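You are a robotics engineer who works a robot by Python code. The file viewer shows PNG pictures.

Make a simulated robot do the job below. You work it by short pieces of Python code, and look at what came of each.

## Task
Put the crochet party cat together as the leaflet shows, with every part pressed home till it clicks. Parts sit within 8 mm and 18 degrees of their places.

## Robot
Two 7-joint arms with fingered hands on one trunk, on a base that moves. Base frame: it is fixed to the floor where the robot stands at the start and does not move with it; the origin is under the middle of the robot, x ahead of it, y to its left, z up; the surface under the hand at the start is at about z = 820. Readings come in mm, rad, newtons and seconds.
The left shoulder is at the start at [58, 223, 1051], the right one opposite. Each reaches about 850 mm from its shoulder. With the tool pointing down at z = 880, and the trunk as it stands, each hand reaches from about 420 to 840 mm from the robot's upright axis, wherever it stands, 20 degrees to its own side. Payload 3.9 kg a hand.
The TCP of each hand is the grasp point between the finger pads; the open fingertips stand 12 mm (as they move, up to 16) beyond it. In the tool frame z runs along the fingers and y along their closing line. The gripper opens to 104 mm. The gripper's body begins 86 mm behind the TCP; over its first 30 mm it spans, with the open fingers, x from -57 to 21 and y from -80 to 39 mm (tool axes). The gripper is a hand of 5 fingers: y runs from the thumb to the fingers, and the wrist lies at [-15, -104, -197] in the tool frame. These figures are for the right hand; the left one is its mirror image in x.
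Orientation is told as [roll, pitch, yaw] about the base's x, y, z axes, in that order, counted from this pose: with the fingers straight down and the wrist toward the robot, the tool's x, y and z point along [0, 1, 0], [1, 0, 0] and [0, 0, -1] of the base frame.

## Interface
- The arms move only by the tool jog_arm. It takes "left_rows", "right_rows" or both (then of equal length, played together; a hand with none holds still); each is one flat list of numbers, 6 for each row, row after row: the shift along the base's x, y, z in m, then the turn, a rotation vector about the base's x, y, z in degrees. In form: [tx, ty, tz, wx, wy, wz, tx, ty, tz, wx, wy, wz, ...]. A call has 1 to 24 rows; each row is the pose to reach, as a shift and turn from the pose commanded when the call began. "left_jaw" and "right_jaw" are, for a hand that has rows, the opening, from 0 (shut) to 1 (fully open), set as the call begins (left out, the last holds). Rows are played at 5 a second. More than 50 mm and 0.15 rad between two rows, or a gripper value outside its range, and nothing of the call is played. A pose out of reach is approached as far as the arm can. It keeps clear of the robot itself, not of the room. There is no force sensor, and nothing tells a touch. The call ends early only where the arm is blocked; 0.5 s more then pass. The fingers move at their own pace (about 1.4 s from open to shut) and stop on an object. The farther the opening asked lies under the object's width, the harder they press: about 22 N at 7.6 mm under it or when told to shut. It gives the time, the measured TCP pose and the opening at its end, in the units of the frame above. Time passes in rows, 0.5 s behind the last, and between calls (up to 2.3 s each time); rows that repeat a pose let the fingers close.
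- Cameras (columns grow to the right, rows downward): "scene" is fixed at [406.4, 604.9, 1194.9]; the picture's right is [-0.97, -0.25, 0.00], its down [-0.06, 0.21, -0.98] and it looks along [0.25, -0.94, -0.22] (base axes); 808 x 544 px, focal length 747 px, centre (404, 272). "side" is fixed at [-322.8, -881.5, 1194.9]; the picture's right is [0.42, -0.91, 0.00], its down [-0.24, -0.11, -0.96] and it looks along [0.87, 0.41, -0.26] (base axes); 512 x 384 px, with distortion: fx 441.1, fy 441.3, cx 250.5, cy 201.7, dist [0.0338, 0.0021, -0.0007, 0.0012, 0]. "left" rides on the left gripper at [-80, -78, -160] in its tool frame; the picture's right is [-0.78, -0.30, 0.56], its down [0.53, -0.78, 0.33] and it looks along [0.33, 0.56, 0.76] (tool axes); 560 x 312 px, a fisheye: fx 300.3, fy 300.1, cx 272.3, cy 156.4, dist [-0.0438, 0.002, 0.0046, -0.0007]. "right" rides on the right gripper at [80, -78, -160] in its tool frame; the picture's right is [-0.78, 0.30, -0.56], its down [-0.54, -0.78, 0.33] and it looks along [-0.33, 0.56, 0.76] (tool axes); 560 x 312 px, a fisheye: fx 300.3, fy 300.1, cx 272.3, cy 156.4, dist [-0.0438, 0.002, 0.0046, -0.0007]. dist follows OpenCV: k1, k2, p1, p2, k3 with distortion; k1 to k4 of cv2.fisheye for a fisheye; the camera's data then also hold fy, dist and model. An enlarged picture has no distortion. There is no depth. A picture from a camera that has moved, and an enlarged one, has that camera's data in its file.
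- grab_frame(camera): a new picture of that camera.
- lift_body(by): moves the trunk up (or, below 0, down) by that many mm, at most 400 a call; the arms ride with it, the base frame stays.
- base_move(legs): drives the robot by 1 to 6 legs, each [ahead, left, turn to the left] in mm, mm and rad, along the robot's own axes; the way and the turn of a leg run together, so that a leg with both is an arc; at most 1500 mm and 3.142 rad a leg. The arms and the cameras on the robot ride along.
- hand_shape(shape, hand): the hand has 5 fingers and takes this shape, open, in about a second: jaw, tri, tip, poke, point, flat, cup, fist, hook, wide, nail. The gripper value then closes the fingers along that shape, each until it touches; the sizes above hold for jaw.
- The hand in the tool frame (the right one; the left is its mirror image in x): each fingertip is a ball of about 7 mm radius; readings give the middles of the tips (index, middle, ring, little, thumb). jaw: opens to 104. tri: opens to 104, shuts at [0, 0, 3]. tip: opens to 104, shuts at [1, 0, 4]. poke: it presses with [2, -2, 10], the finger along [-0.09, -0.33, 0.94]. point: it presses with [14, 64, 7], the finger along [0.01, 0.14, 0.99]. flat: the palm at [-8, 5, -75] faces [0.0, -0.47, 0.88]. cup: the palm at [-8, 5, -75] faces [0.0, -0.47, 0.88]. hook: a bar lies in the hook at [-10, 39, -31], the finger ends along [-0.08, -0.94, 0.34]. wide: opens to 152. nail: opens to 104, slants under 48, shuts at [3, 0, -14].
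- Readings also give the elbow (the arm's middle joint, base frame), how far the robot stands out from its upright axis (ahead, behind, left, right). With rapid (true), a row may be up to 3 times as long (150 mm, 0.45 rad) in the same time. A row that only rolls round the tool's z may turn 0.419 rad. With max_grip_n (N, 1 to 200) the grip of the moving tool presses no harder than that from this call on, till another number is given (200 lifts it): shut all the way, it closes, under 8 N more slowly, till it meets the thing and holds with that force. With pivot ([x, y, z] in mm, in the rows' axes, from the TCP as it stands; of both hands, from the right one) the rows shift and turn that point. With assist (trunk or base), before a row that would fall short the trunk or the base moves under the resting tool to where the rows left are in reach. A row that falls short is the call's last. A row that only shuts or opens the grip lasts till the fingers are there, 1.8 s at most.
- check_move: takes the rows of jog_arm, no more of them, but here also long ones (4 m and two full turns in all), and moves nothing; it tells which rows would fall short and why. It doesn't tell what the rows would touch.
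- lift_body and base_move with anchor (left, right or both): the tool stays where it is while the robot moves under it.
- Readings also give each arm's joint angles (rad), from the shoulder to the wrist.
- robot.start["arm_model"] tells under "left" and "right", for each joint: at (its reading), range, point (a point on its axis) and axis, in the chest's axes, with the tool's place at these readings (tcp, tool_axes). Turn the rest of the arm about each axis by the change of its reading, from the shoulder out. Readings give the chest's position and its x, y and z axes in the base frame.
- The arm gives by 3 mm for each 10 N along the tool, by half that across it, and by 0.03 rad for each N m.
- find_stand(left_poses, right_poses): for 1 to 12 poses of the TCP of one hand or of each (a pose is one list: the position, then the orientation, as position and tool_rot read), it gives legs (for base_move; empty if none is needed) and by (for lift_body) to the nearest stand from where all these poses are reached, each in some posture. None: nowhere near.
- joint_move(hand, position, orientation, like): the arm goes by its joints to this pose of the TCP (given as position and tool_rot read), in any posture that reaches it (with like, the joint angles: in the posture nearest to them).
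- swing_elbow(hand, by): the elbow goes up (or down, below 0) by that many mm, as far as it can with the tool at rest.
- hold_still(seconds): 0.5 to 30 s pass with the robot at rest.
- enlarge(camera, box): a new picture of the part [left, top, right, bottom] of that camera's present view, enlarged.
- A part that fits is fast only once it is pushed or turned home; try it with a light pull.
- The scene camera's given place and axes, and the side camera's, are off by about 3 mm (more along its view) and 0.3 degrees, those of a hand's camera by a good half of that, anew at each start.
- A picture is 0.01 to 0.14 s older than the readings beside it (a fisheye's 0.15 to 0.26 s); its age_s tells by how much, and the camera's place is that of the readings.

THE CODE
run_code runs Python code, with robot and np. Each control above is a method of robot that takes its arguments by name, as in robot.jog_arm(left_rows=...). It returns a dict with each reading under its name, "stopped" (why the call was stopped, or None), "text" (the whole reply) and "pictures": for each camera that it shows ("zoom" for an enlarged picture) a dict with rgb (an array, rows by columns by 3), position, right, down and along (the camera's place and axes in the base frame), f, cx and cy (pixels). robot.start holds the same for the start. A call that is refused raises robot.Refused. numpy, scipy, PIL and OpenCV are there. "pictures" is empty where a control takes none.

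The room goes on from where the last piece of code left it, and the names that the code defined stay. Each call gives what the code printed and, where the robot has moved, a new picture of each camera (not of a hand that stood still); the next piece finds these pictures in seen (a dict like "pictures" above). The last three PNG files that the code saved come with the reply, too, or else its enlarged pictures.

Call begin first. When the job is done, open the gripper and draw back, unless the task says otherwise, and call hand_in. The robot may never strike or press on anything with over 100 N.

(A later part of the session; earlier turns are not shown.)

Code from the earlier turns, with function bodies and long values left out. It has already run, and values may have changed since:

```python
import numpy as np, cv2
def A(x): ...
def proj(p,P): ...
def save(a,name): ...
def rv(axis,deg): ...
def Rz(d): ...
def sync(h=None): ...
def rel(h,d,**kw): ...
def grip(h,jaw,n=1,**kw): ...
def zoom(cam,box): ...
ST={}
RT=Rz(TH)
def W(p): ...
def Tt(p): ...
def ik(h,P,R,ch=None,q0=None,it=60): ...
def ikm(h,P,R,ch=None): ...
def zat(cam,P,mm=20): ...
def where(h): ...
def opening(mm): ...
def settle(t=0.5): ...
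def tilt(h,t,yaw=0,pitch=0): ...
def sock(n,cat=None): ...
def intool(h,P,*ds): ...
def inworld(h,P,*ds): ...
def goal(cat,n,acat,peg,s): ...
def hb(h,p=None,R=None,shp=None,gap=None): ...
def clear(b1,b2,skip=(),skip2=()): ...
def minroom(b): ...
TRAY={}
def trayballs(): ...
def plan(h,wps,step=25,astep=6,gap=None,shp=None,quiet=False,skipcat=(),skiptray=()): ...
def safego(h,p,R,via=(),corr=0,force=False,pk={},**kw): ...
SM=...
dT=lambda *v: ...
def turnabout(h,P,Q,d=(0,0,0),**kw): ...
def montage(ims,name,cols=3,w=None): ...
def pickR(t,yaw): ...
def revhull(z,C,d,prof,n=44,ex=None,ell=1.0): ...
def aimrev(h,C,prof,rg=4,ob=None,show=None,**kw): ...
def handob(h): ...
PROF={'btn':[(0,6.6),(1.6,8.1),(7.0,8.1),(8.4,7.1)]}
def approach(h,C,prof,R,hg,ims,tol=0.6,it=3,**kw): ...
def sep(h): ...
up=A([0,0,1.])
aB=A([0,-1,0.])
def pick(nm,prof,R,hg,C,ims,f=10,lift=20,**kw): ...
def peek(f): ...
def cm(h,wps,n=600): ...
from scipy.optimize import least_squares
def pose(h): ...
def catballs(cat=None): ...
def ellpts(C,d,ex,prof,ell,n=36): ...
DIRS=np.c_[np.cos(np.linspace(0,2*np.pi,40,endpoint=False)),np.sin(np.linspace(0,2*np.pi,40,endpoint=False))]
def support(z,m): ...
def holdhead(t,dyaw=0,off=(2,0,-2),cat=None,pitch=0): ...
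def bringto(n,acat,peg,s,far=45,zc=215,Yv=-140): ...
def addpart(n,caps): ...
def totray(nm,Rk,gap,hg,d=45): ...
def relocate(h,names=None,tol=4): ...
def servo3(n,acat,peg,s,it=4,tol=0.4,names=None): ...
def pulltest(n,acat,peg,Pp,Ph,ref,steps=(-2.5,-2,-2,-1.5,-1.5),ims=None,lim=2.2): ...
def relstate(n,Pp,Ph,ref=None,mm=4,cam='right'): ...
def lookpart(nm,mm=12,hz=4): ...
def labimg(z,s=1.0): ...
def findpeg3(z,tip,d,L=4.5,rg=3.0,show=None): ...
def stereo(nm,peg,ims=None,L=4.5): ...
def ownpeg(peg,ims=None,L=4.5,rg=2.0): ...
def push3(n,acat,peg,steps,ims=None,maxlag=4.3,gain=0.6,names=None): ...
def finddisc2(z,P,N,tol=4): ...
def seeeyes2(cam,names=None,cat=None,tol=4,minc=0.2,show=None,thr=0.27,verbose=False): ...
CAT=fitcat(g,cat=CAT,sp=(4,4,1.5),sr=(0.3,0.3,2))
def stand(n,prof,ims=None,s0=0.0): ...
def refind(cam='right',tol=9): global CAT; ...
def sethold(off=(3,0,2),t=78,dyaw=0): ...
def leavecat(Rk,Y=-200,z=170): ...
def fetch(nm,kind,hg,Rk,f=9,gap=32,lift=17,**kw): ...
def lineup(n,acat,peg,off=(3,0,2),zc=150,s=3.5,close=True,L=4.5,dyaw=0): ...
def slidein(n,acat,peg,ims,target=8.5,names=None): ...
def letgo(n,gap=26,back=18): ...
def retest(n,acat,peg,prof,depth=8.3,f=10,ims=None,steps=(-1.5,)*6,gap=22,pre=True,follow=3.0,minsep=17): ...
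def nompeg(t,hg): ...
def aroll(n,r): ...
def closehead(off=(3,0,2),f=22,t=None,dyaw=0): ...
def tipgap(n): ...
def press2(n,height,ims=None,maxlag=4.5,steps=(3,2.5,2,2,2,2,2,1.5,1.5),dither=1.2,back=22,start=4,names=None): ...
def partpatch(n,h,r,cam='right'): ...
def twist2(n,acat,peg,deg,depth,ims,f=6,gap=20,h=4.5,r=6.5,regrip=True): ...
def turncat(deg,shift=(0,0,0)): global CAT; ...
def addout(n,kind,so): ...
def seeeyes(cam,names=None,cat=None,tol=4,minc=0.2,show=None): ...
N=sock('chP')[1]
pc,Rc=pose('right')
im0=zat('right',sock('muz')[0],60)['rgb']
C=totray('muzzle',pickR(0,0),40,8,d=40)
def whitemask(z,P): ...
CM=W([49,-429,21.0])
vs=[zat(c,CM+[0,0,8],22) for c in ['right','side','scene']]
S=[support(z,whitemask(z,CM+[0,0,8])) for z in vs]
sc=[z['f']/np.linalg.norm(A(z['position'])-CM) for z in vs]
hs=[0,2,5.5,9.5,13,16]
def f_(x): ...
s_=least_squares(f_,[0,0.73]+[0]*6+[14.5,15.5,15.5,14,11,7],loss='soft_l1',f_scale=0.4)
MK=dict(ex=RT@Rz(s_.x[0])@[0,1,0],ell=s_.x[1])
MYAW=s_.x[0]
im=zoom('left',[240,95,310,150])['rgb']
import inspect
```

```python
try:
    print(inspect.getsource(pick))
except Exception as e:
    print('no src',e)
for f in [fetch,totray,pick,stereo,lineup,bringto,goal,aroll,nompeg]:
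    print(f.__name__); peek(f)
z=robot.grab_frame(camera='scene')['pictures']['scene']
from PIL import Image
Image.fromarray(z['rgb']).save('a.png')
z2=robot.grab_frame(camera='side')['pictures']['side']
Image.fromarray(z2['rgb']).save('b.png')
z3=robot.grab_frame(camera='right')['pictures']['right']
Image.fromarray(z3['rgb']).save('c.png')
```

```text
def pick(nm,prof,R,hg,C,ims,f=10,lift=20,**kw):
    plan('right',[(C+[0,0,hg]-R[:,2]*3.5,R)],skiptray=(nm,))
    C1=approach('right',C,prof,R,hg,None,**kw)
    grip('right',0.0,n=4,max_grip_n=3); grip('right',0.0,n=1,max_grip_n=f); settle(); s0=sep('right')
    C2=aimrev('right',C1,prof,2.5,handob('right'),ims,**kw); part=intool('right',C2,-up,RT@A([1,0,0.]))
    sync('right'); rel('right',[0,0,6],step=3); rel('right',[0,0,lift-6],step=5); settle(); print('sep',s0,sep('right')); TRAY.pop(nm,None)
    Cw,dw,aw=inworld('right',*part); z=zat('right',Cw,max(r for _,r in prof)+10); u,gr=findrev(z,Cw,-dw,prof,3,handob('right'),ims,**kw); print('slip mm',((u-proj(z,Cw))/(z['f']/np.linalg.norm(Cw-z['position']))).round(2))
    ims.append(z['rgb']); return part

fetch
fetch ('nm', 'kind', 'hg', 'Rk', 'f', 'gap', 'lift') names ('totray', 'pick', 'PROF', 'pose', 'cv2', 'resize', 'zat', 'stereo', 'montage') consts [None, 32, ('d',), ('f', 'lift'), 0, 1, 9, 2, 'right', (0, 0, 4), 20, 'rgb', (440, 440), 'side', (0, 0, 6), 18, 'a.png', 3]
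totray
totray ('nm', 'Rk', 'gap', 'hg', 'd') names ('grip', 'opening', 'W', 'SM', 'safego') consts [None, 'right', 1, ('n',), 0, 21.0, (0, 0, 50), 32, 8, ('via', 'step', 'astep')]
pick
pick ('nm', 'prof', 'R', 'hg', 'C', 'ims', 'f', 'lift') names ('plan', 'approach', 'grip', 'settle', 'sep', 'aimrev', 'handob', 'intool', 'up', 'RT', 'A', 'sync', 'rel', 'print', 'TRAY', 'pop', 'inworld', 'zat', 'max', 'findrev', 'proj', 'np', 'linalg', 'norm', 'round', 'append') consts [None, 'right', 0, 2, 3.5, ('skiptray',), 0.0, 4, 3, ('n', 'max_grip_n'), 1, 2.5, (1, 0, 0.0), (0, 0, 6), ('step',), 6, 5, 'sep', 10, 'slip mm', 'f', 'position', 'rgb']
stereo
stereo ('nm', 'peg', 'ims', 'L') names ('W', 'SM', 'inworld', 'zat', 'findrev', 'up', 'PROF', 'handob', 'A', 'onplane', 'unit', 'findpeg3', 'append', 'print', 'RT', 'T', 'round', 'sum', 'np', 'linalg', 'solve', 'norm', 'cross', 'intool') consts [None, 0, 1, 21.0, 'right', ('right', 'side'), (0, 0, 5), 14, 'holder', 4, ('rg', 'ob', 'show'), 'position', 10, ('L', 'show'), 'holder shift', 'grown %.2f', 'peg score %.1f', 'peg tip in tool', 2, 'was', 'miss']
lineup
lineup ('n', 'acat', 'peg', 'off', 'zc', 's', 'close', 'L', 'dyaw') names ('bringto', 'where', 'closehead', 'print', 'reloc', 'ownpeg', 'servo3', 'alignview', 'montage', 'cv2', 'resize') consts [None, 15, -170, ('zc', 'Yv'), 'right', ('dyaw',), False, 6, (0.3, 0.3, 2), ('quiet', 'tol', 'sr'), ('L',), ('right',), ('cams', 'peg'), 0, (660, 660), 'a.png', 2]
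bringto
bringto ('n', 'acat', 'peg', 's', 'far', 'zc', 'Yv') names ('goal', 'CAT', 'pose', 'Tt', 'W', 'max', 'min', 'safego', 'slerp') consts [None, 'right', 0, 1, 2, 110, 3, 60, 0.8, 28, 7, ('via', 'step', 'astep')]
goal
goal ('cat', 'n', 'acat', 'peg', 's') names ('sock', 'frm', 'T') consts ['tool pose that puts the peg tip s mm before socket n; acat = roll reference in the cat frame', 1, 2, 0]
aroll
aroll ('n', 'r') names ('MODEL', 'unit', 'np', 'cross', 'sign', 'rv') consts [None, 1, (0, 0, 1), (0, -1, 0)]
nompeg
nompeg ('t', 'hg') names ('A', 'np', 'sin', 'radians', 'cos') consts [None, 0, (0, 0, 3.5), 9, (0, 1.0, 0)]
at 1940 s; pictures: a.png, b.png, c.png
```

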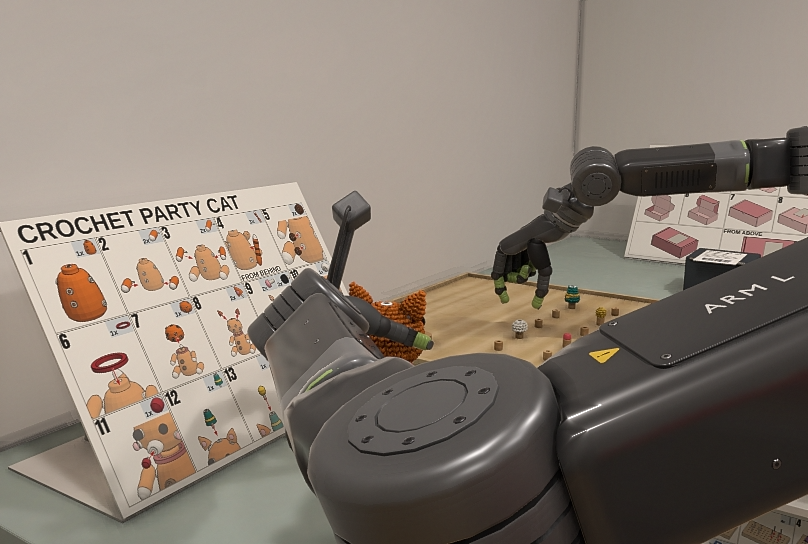

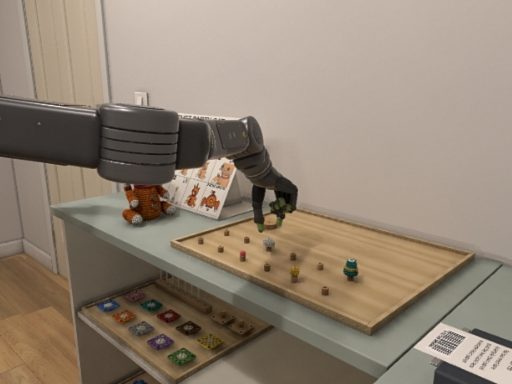

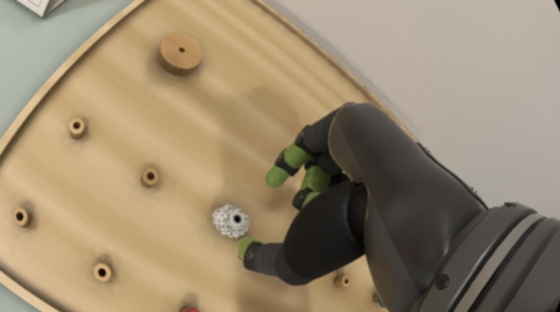

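```python
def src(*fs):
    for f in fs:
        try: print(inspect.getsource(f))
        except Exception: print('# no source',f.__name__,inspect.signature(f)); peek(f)
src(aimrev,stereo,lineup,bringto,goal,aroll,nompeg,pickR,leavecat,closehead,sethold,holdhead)
```

```text
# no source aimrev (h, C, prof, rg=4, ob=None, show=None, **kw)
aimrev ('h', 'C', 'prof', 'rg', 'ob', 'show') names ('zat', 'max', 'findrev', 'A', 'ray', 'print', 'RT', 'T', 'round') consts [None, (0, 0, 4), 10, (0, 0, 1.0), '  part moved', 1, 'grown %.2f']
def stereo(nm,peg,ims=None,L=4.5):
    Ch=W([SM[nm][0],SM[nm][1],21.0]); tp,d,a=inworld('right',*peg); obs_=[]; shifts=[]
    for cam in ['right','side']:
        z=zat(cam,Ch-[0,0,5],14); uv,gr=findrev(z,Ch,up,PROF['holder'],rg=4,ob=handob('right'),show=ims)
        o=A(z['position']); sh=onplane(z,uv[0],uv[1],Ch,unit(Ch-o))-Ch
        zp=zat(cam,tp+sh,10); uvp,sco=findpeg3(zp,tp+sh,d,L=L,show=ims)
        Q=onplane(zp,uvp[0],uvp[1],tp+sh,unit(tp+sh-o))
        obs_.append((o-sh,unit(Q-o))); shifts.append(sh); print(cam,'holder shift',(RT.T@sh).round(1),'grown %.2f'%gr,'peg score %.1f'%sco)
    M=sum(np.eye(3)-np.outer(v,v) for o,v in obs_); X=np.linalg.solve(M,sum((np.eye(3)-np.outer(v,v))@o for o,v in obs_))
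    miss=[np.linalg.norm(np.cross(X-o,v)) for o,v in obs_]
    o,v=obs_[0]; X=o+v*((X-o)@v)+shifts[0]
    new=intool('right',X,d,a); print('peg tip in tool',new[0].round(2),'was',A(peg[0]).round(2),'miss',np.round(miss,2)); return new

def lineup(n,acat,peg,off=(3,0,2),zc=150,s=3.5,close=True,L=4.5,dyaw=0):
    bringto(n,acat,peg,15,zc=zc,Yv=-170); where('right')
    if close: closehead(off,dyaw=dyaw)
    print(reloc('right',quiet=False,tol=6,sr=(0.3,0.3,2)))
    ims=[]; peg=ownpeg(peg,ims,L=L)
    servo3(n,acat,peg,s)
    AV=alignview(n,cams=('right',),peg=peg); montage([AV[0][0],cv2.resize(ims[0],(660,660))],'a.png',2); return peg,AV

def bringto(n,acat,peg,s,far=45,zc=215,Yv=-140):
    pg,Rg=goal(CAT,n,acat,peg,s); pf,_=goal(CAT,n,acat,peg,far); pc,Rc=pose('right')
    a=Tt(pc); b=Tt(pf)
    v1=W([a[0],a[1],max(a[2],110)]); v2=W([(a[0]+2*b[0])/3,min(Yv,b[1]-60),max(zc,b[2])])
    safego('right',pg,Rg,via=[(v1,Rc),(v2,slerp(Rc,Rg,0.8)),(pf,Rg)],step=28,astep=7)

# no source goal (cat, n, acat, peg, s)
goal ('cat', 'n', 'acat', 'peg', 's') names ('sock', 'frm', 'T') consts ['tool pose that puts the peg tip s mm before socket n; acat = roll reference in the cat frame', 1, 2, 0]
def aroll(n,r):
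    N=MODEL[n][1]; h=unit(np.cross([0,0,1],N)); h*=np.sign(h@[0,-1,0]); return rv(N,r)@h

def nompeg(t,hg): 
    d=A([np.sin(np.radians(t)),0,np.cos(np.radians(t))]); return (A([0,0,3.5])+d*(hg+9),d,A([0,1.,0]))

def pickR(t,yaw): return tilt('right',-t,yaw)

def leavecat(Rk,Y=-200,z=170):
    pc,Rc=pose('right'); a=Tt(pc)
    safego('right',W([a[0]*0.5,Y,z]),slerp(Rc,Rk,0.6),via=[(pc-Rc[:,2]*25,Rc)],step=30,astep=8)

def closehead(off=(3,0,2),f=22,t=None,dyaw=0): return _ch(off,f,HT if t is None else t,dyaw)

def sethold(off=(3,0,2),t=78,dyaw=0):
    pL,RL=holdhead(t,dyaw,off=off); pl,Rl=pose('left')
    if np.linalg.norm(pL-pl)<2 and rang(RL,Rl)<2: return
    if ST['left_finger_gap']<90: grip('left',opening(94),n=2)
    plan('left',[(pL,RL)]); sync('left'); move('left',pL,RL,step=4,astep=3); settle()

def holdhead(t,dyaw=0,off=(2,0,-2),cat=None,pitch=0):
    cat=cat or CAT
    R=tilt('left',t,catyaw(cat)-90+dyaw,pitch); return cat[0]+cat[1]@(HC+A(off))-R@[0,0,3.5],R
at 1940 s; pictures: none, as the robot has not moved
```

```python
a=zoom('side',[170,140,240,225]); b=zoom('scene',[90,380,290,520])
print(a['rgb'].shape,b['rgb'].shape)
save(a['rgb'],'a.png'); save(b['rgb'],'b.png')
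import os,glob
print(sorted(glob.glob('*.png')))
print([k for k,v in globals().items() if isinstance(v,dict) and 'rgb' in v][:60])
```

```text
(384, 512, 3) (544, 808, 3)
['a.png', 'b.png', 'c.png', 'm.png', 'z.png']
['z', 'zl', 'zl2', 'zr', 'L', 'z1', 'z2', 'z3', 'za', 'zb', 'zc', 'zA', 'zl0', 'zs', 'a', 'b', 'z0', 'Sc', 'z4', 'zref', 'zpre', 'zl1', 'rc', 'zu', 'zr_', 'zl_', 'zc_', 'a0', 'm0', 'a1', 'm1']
at 1940 s; pictures: a.png, b.png
```

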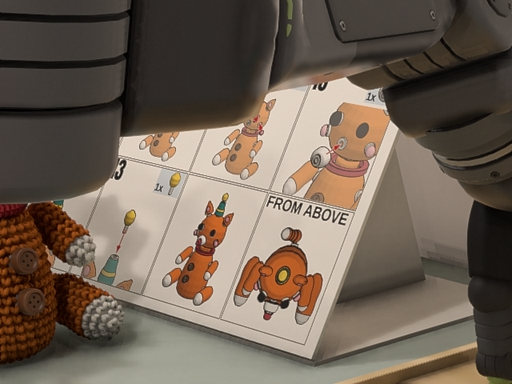

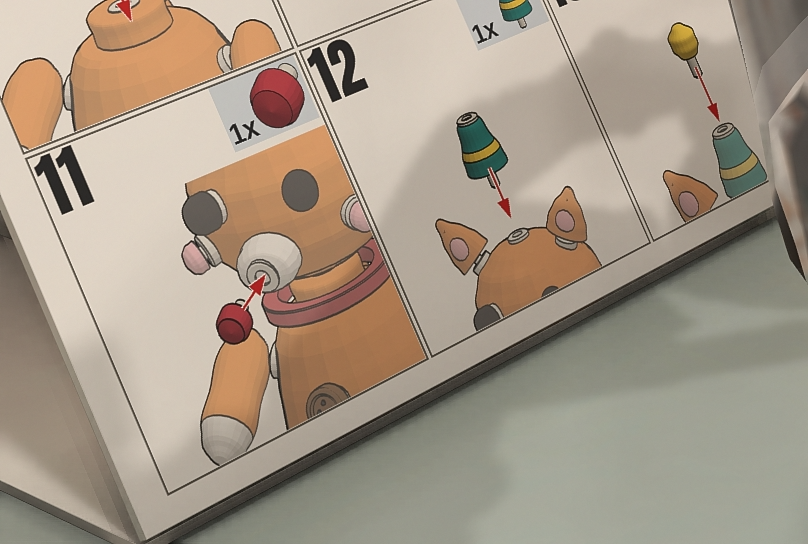

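```python
a=zoom('side',[183,178,225,218]); b=zoom('scene',[120,425,190,480])
save(cv2.resize(a['rgb'],None,fx=2,fy=2,interpolation=cv2.INTER_CUBIC),'a.png'); save(b['rgb'],'b.png')
```

```text
at 1940 s; pictures: a.png, b.png
```

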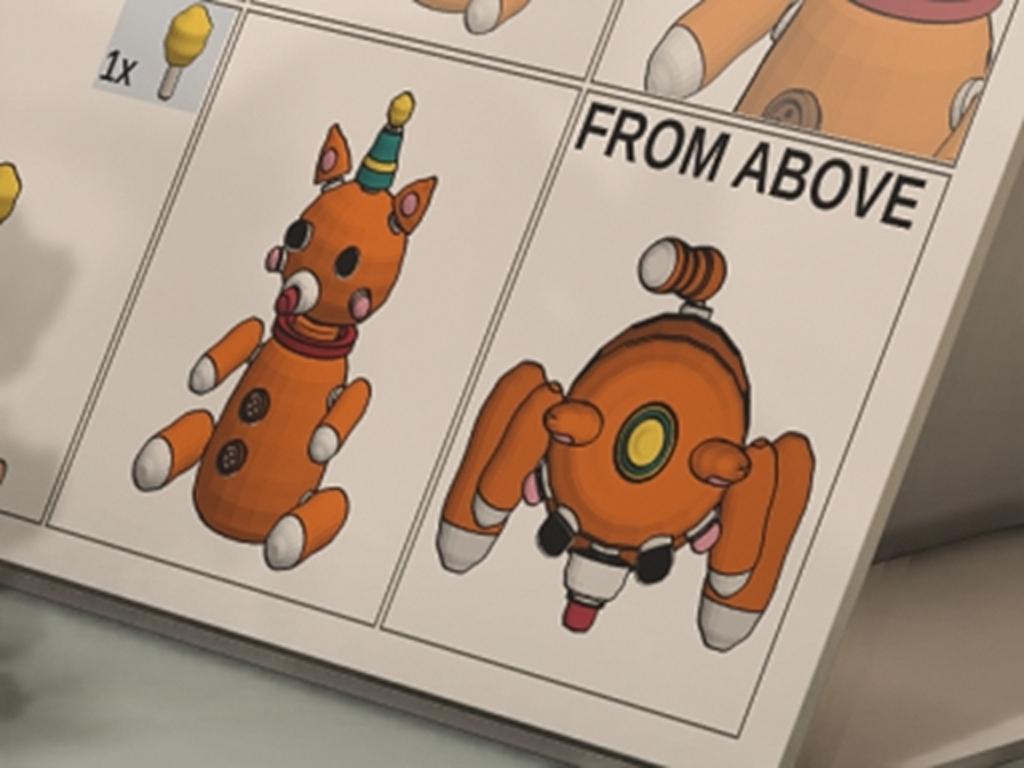

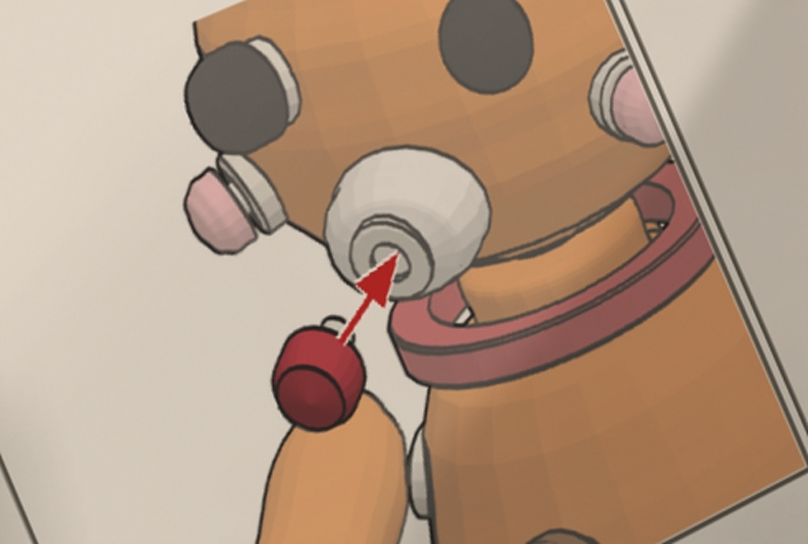

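```python
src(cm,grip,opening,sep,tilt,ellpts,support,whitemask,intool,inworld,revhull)
C=W([SM['muz'][0],SM['muz'][1],21.0]); print(Tt(CM),Tt(C),TRAY.keys())
for t in (0,):
  for y0 in (0,10,20):
    wps=[(CM+[0,0,6]-pickR(t,y)[:,2]*3.5,pickR(t,y)) for y in (y0,y0-30,y0-60,y0-90)]
    print(t,y0); plan('right',wps,skiptray=('muz',),gap=26)
```

```text
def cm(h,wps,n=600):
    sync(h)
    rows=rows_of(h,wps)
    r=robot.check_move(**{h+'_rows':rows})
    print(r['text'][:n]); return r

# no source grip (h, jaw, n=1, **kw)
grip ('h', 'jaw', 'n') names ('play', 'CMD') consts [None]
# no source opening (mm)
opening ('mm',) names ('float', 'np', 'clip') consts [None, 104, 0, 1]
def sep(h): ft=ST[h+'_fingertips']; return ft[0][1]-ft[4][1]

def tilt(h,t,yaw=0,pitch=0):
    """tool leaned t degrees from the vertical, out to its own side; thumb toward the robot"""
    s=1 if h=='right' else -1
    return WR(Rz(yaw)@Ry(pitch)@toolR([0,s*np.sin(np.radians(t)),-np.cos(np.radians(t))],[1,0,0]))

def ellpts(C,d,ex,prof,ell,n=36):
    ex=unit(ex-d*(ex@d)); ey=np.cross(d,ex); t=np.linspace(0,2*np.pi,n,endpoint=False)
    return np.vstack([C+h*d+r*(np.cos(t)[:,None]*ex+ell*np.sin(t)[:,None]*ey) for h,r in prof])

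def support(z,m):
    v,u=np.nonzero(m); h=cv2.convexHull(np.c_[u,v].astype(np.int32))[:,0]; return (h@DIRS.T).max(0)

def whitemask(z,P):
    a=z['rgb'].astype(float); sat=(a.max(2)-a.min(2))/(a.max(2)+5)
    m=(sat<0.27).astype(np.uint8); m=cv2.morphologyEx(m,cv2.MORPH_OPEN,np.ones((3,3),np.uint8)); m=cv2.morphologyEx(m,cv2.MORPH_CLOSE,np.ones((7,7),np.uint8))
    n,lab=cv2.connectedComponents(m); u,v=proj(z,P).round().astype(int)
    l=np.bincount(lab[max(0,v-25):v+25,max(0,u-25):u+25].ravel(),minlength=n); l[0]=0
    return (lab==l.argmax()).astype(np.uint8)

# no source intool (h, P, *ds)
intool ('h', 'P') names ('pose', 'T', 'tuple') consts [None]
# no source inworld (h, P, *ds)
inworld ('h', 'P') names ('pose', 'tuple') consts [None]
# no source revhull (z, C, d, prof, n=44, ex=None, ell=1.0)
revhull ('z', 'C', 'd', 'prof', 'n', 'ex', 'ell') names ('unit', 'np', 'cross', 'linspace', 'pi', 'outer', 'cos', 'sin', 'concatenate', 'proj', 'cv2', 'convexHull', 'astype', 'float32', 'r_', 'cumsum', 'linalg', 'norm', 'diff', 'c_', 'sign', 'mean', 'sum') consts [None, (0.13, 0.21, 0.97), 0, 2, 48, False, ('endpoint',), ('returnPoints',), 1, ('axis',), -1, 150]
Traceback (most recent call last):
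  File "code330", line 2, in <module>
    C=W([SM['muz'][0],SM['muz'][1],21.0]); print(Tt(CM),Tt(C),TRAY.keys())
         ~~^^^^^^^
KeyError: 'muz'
at 1940 s; pictures: none, as the robot has not moved
```

```python
print(SM); print(TRAY.keys())
MN=[k for k in SM if k.startswith('muz')][0]
for t in (0,):
  for y0 in (0,10,20):
    wps=[(CM+[0,0,6]-pickR(t,y)[:,2]*3.5,pickR(t,y)) for y in (y0,y0-30,y0-60,y0-90)]
    print(t,y0); plan('right',wps,skiptray=(MN,),gap=26)
```

```text
{'eye1': (-32, -289), 'cheek1': (-32, -359), 'nose': (-32, -429), 'btn1': (-32, -499), 'pom': (-32, -569), 'eye2': (-32, -639), 'ear1': (49, -289), 'btn2': (49, -359), 'muzzle': (49, -429), 'cheek2': (49, -499), 'ear2': (49, -569), 'hat': (49, -639)}
dict_keys(['nose', 'pom', 'muzzle', 'hat'])
0 0
right plan: err 0.0 margin 0.15 q6 -0.94 {'table': (11.4, 'f0t'), 'tray': (38.8, 'th', 'nose')} elbow [-251. -428.  221.]
0 10
right plan: err 0.0 margin 0.21 q6 -0.90 {'table': (11.4, 'f0t'), 'tray': (38.8, 'th', 'nose')} elbow [-263. -447.  216.]
0 20
right plan: err 0.0 margin 0.28 q6 -0.93 {'table': (11.4, 'f0t'), 'tray': (38.8, 'th', 'nose')} elbow [-275. -464.  213.]
at 1940 s; pictures: none, as the robot has not moved
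```

```python
R1=pickR(0,10); ims=[]
safego('right',CM+[0,0,6+30],R1,step=15,astep=5)
C1=approach('right',CM,PROF['muz'],R1,6,ims,**MK)
print(Tt(C1)); where('right')
ims.append(cv2.resize(zat('right',C1+[0,0,6],30)['rgb'],(500,500))); ims.append(zat('side',C1+[0,0,6],30)['rgb'])
montage(ims,'a.png',3)
```

```text
right plan: err 0.0 margin 1.05 q6 -0.94 {'table': (37.9, 'f0t'), 'tray': (15.9, 'f0t', 'muzzle')} elbow [-341. -552.  255.]
  part moved [ 0.1 -0.2  0.1] grown -0.28
  part moved [ 0.3 -0.   0.2] grown -0.18
  off in tool [1.  0.9 0.3]
  part moved [0.9 0.3 0.4] grown -0.23
  off in tool [ 0.5 -1.1 -0.2]
[  49.9  -428.68   21.36]
right T [  51.  -429.    30.7] gap 39.9 cmd err [ 0.6  0.5 -0.5] 0.3 elbow [-337. -553.  281.] q [1.354, 0.983, -1.475, 1.356, 1.269, -0.782, 0.298]
at 1945 s; pictures: scene, right, side, a.png
```

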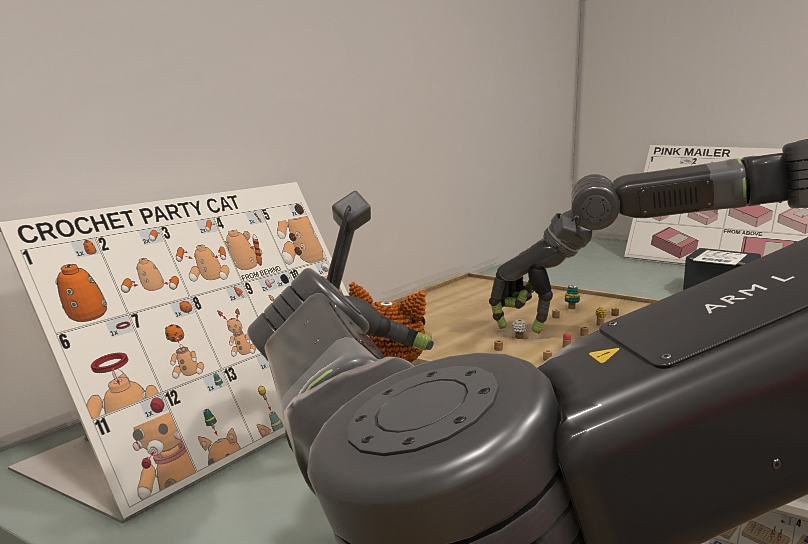

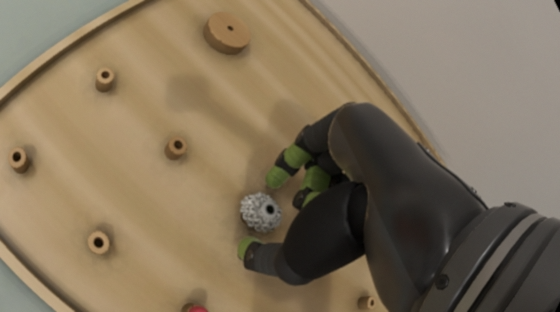

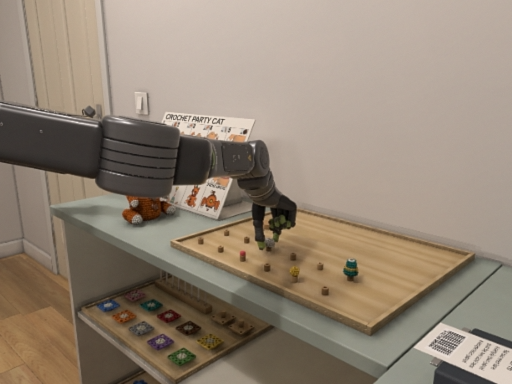

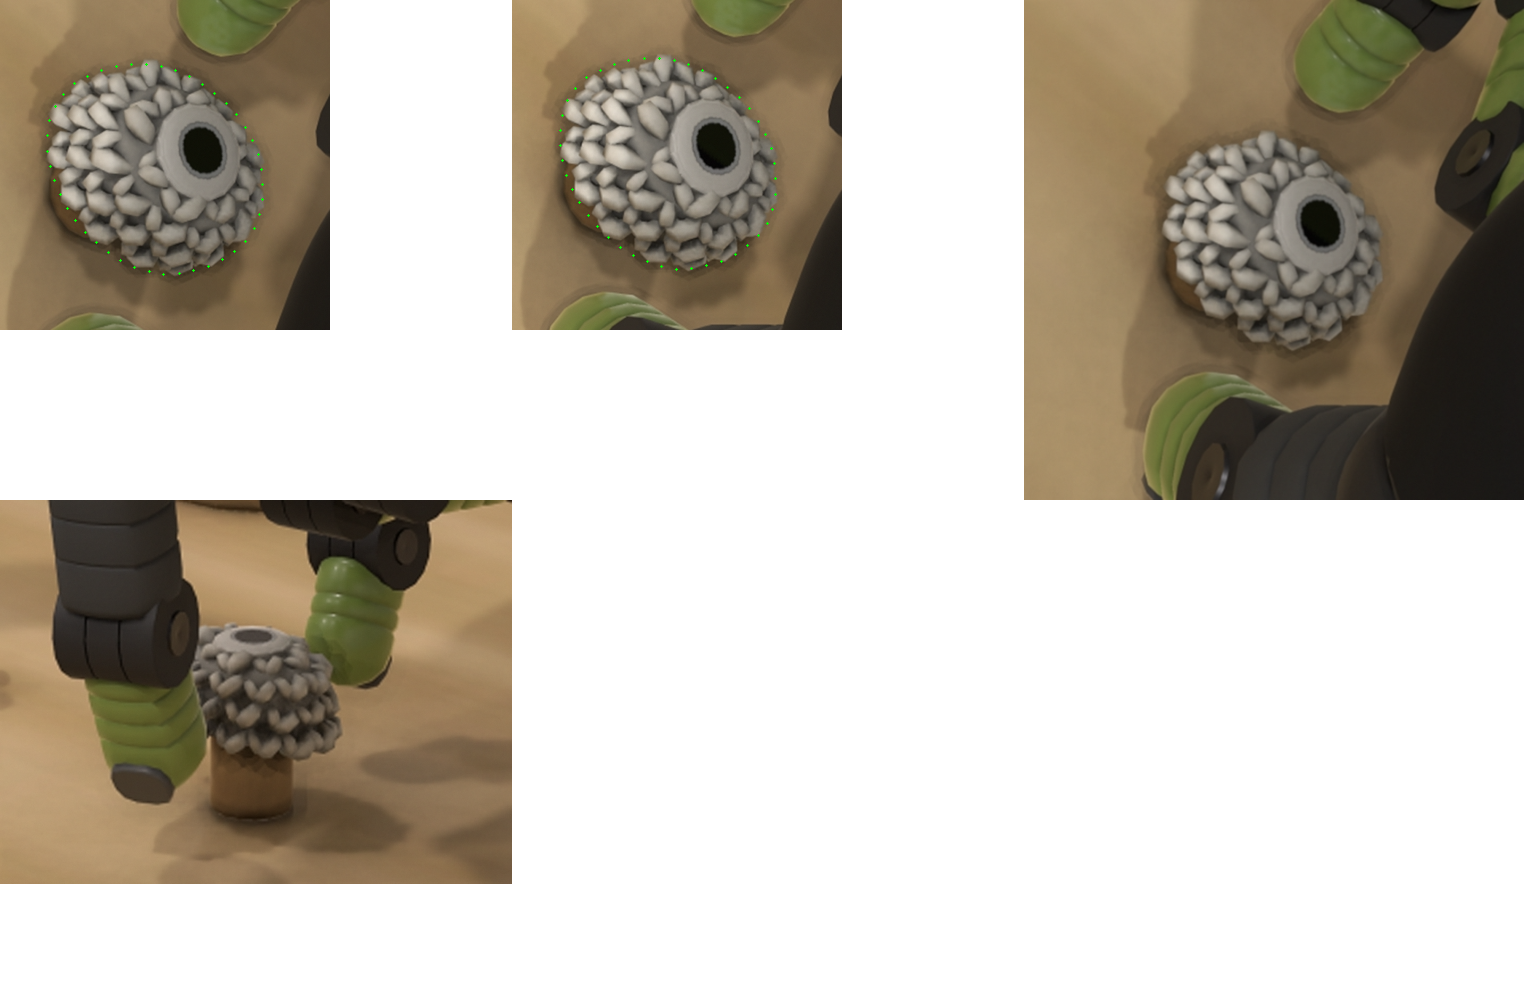

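```python
grip('right',0.0,n=4,max_grip_n=3); grip('right',0.0,n=1,max_grip_n=5); settle(); print('sep',sep('right'),ST['right_fingertips'])
ims=[]; C2=aimrev('right',C1,PROF['muz'],2.5,handob('right'),ims,**MK); print('in tool',intool('right',C2)[0].round(2))
sync('right'); rel('right',[0,0,1.0],step=1)
turnabout('right',C2,Rz(-45),astep=5); settle(); where('right'); print('sep',sep('right'))
ims.append(cv2.resize(zat('right',C1+[0,0,6],30)['rgb'],(500,500))); ims.append(zat('side',C1+[0,0,6],30)['rgb'])
montage(ims,'a.png',3)
```

```text
sep 33.099999999999994 [[0.5, 16.7, 3.6], [-8.0, -3.5, -56.4], [-24.6, -4.9, -63.0], [-37.2, -6.2, -68.7], [-0.4, -16.4, 2.9]]
  part moved [0.4 0.  0.2] grown -0.17
in tool [ 0.43 -0.41  9.12]
right T [  49.7 -427.3   31.7] gap 17.8 cmd err [-1.6  1.8  0. ] 0.4 elbow [-306. -530.  271.] q [1.356, 0.86, -1.477, 1.433, 0.773, -1.243, 1.351]
sep 33.099999999999994
at 1952 s; pictures: scene, right, side, a.png
```

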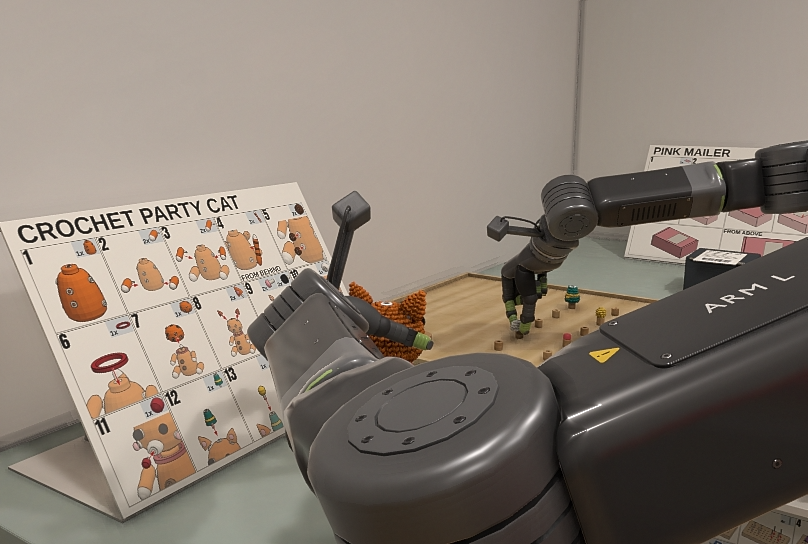

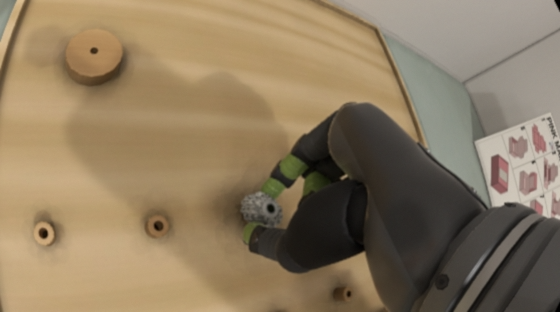

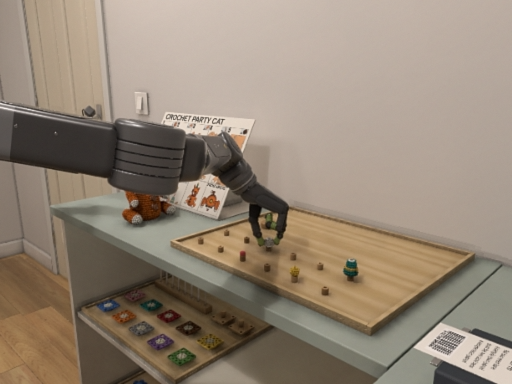

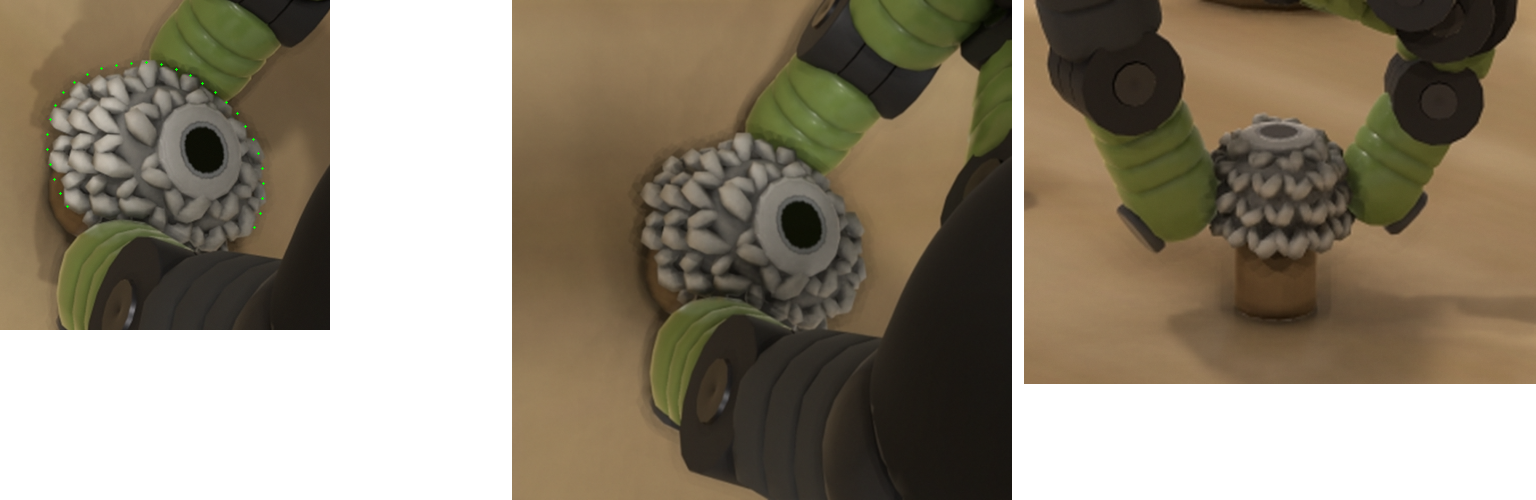

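```python
turnabout('right',C2,Rz(-45),astep=5); settle(); where('right'); print('sep',sep('right'))
ims=[cv2.resize(zat('right',C1+[0,0,6],30)['rgb'],(500,500)),zat('side',C1+[0,0,6],30)['rgb']]
rel('right',[0,0,-1.0],step=1)
grip('right',opening(44),n=3); settle(); rel('right',[0,0,30],step=6); settle()
safego('right',CM+[0,0,6+40],pickR(0,0),step=15,astep=7); where('right')
ims+=[cv2.resize(zat('right',C1+[0,0,6],30)['rgb'],(500,500)),zat('side',C1+[0,0,6],30)['rgb']]
montage(ims,'a.png',2)
```

```text
right T [  50.  -428.4   30.1] gap 17.2 cmd err [-2.5  0.6 -1.6] 0.3 elbow [-252. -462.  265.] q [1.381, 0.595, -1.452, 1.108, 0.792, -1.686, 1.918]
sep 32.4
right plan: err 0.0 margin 0.30 q6 -1.08 {'tray': (19.0, 'tht', 'muzzle')} elbow [-340. -547.  240.]
right T [  48.5 -428.7   66.6] gap 42.1 cmd err [-0.5  0.3 -0.4] 0.3 elbow [-333. -561.  289.] q [1.395, 0.997, -1.438, 1.447, 1.108, -0.922, 0.588]
at 1964 s; pictures: scene, right, side, a.png
```

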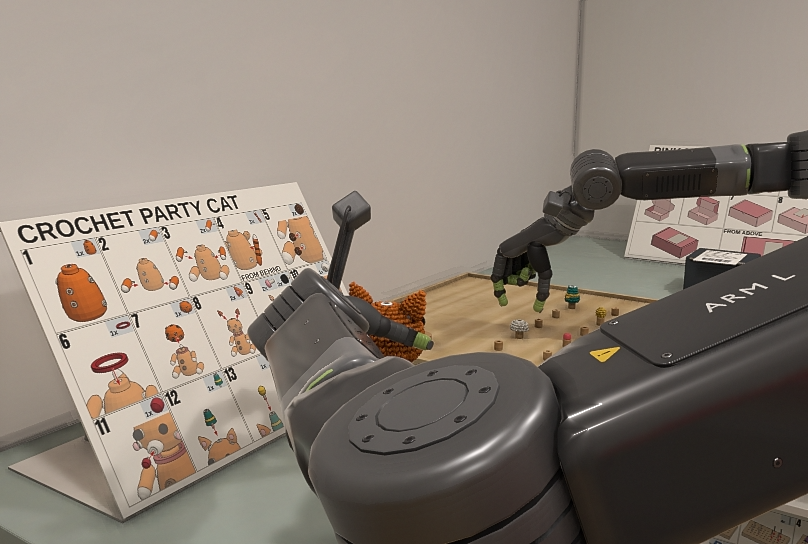

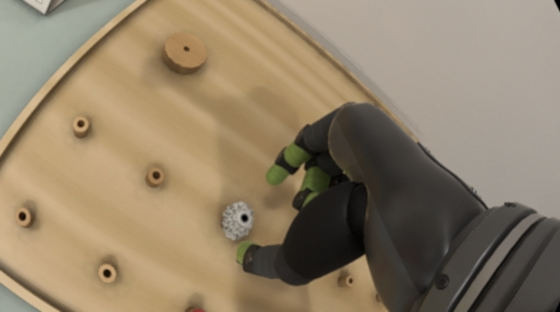

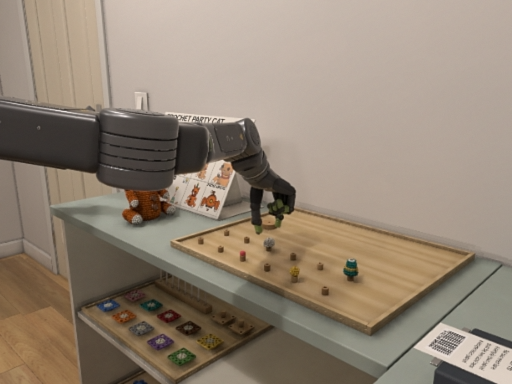

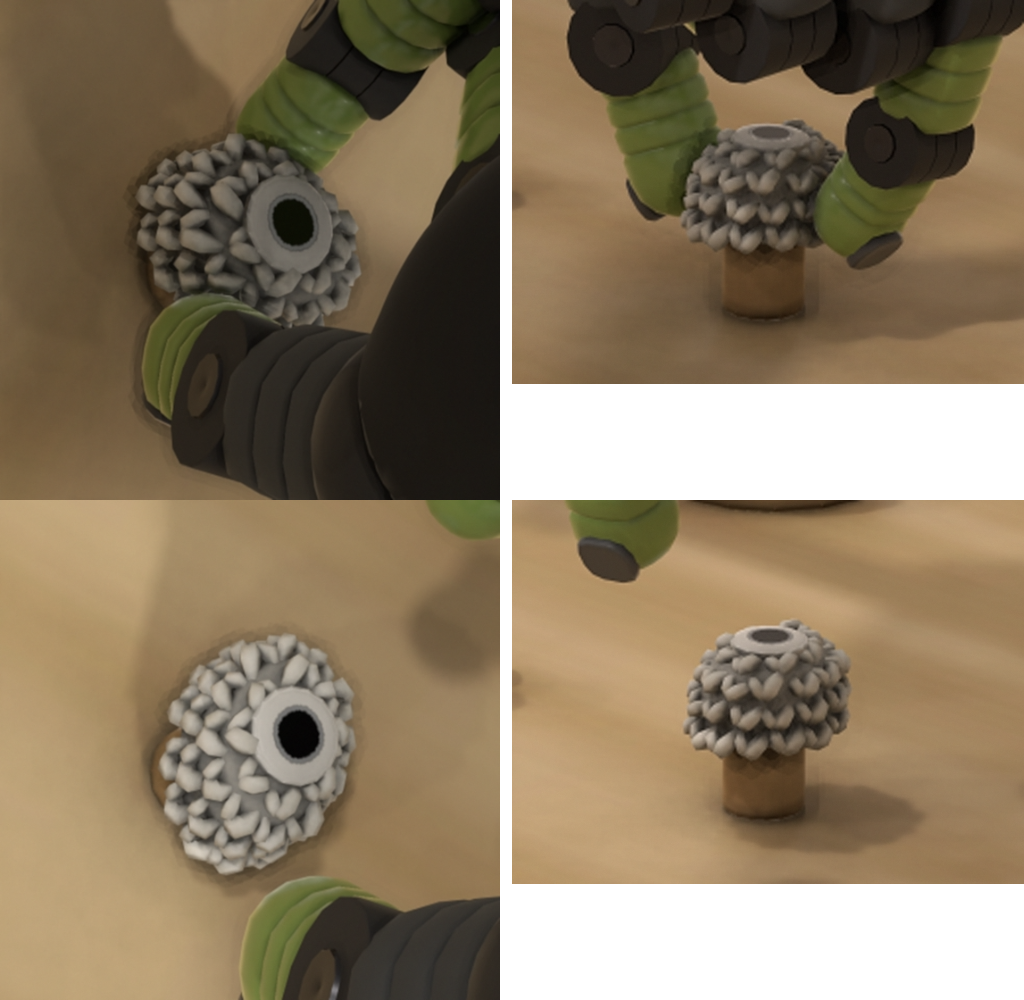

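```python
def muzfit(z,C,d,ex0,show=None,keep=None,rg=40):
    m=whitemask(z,C+d*7); S0=support(z,m); sc=z['f']/np.linalg.norm(C-A(z['position'])); best=[]
    w=np.ones(len(DIRS),bool) if keep is None else keep
    for a in np.arange(-rg,rg+.1,1.0):
        uv=proj(z,ellpts(C,d,rv(d,a)@ex0,PROF['muz'],MK['ell'],72)); S=(uv@DIRS.T).max(0)
        M=np.c_[DIRS,np.ones(len(DIRS))][w]; x=np.linalg.lstsq(M,(S0-S)[w],rcond=None)[0]; best.append((np.sqrt(np.mean((M@x-(S0-S)[w])**2))/sc,a,x))
    e,a,x=min(best,key=lambda b:b[0]); print('roll %.0f rms %.2f shift %s'%(a,e,(x/sc).round(2)))
    if show is not None:
        im=z['rgb'].copy(); uv=proj(z,ellpts(C,d,rv(d,a)@ex0,PROF['muz'],MK['ell'],72))+x[:2]
        cv2.polylines(im,[cv2.convexHull(uv.astype(np.int32))],True,(0,255,0),1); show.append(im)
    return rv(d,a)@ex0
ims=[]
ex=muzfit(zat('right',CM+[0,0,6],22),CM,up,RT@A([1,0,0.]),ims); print(RT.T@ex)
ex2=muzfit(zat('side',CM+[0,0,6],22),CM,up,RT@A([1,0,0.]),ims)
montage(ims,'a.png',2)
MK['ex']=ex
for t in (25,30,35):
    Rk=pickR(t,0); print(t); plan('right',[(CM+[0,0,5.5]-Rk[:,2]*3.5,Rk)],skiptray=('muzzle',),gap=42)
    pg,Rg=goal(CAT,'muz',aB,nompeg(t,5.5),-8.5); o=ik('right',pg,Rg); print('  at cat: marg %.2f'%o['marg'],o['q'].round(2), (RT.T@Rg).round(2).T)
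print(aB,aroll('muz',0))
```

```text
roll 2 rms 0.25 shift [0.46 0.48 0.17]
[1.   0.03 0.  ]
roll 9 rms 0.40 shift [ 0.3  -0.64  0.07]
25
right plan: err 0.0 margin 0.74 q6 -1.02 {'table': (10.9, 'f0t'), 'tray': (32.2, 'th', 'nose')} elbow [-315. -515.  221.]
  at cat: marg 0.80 [ 0.69  0.4  -0.63  1.53  1.41 -0.64  0.67] [[-0.03  0.27  0.96]
 [ 0.99  0.11 -0.  ]
 [-0.1   0.96 -0.27]]
30
right plan: err 0.0 margin 0.69 q6 -1.03 {'table': (10.9, 'f0t'), 'tray': (32.2, 'th', 'nose')} elbow [-309. -507.  218.]
  at cat: marg 0.85 [ 0.75  0.45 -0.71  1.56  1.33 -0.64  0.78] [[-0.04  0.35  0.93]
 [ 0.99  0.11 -0.  ]
 [-0.1   0.93 -0.35]]
35
right plan: err 0.0 margin 0.63 q6 -1.03 {'table': (10.9, 'f0t'), 'tray': (32.2, 'th', 'nose')} elbow [-305. -498.  210.]
  at cat: marg 0.88 [ 0.81  0.48 -0.78  1.58  1.24 -0.67  0.88] [[-0.05  0.43  0.9 ]
 [ 0.99  0.11 -0.  ]
 [-0.1   0.9  -0.43]]
[ 0. -1.  0.] [ 0. -1.  0.]
at 1964 s; pictures: a.png
```

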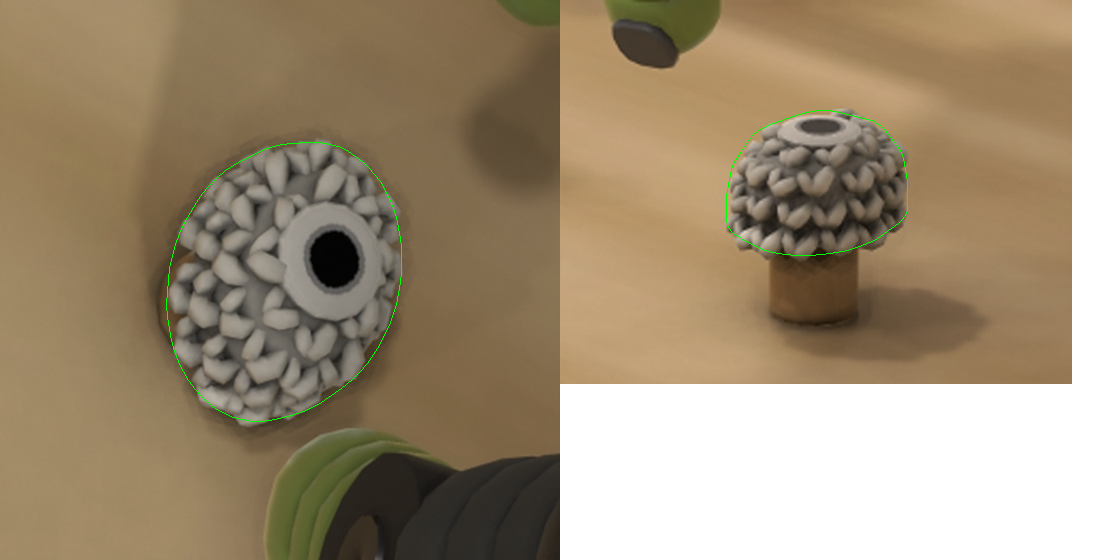

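```python
Rk=pickR(35,1)
peg0,peg=fetch('muzzle','muz',5.0,Rk,f=10,gap=42,lift=17,**MK)
print(peg0,peg); where('right')
```

```text
right plan: err 0.0 margin 0.54 q6 -1.05 {'table': (39.5, 'f0t'), 'tray': (17.5, 'f0t', 'muzzle')} elbow [-304. -506.  226.]
right plan: err 0.0 margin 0.68 q6 -1.32 {'table': (10.4, 'f0t'), 'tray': (32.1, 'th', 'nose')} elbow [-300. -506.  232.]
  part moved [0.9 0.3 0.2] grown 0.05
  part moved [2.3 1.1 0.2] grown -0.00
  off in tool [ 0.3  0.2 -1. ]
  part moved [ 0.3  0.5 -0.6] grown -0.00
  off in tool [ 1.3 -0.9 -2.4]
  part moved [0.7 0.2 0.2] grown 0.07
  off in tool [-0.  -0.3  0.9]
  part moved [1.2 0.5 0.3] grown 0.00
  off in tool [-0.2  0.7  0.6]
  part moved [-0.7 -0.6  0.3] grown 0.01
sep 40.0 40.0
slip mm [-0.07  0.03]
right holder shift [ 0.2  0.4 -0.5] grown -0.05 peg score 8.8
side holder shift [0.  0.2 0.5] grown -0.12 peg score 8.8
peg tip in tool [ 7.6  -0.37 14.82] was [ 7.29 -0.02 15.63] miss [0.04 0.04]
(array([ 7.29, -0.02, 15.63]), array([0.57, 0.  , 0.82]), array([-0.02,  1.  ,  0.01])) (array([ 7.6 , -0.37, 14.82]), array([0.57, 0.  , 0.82]), array([-0.02,  1.  ,  0.01]))
right T [  49.3 -426.    45.2] gap 23.8 cmd err [-0.2  0.2 -1.4] 0.1 elbow [-290. -513.  286.] q [1.431, 0.796, -1.644, 1.508, 0.564, -1.276, 0.75]
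at 1979 s; pictures: scene, right, side, a.png
```

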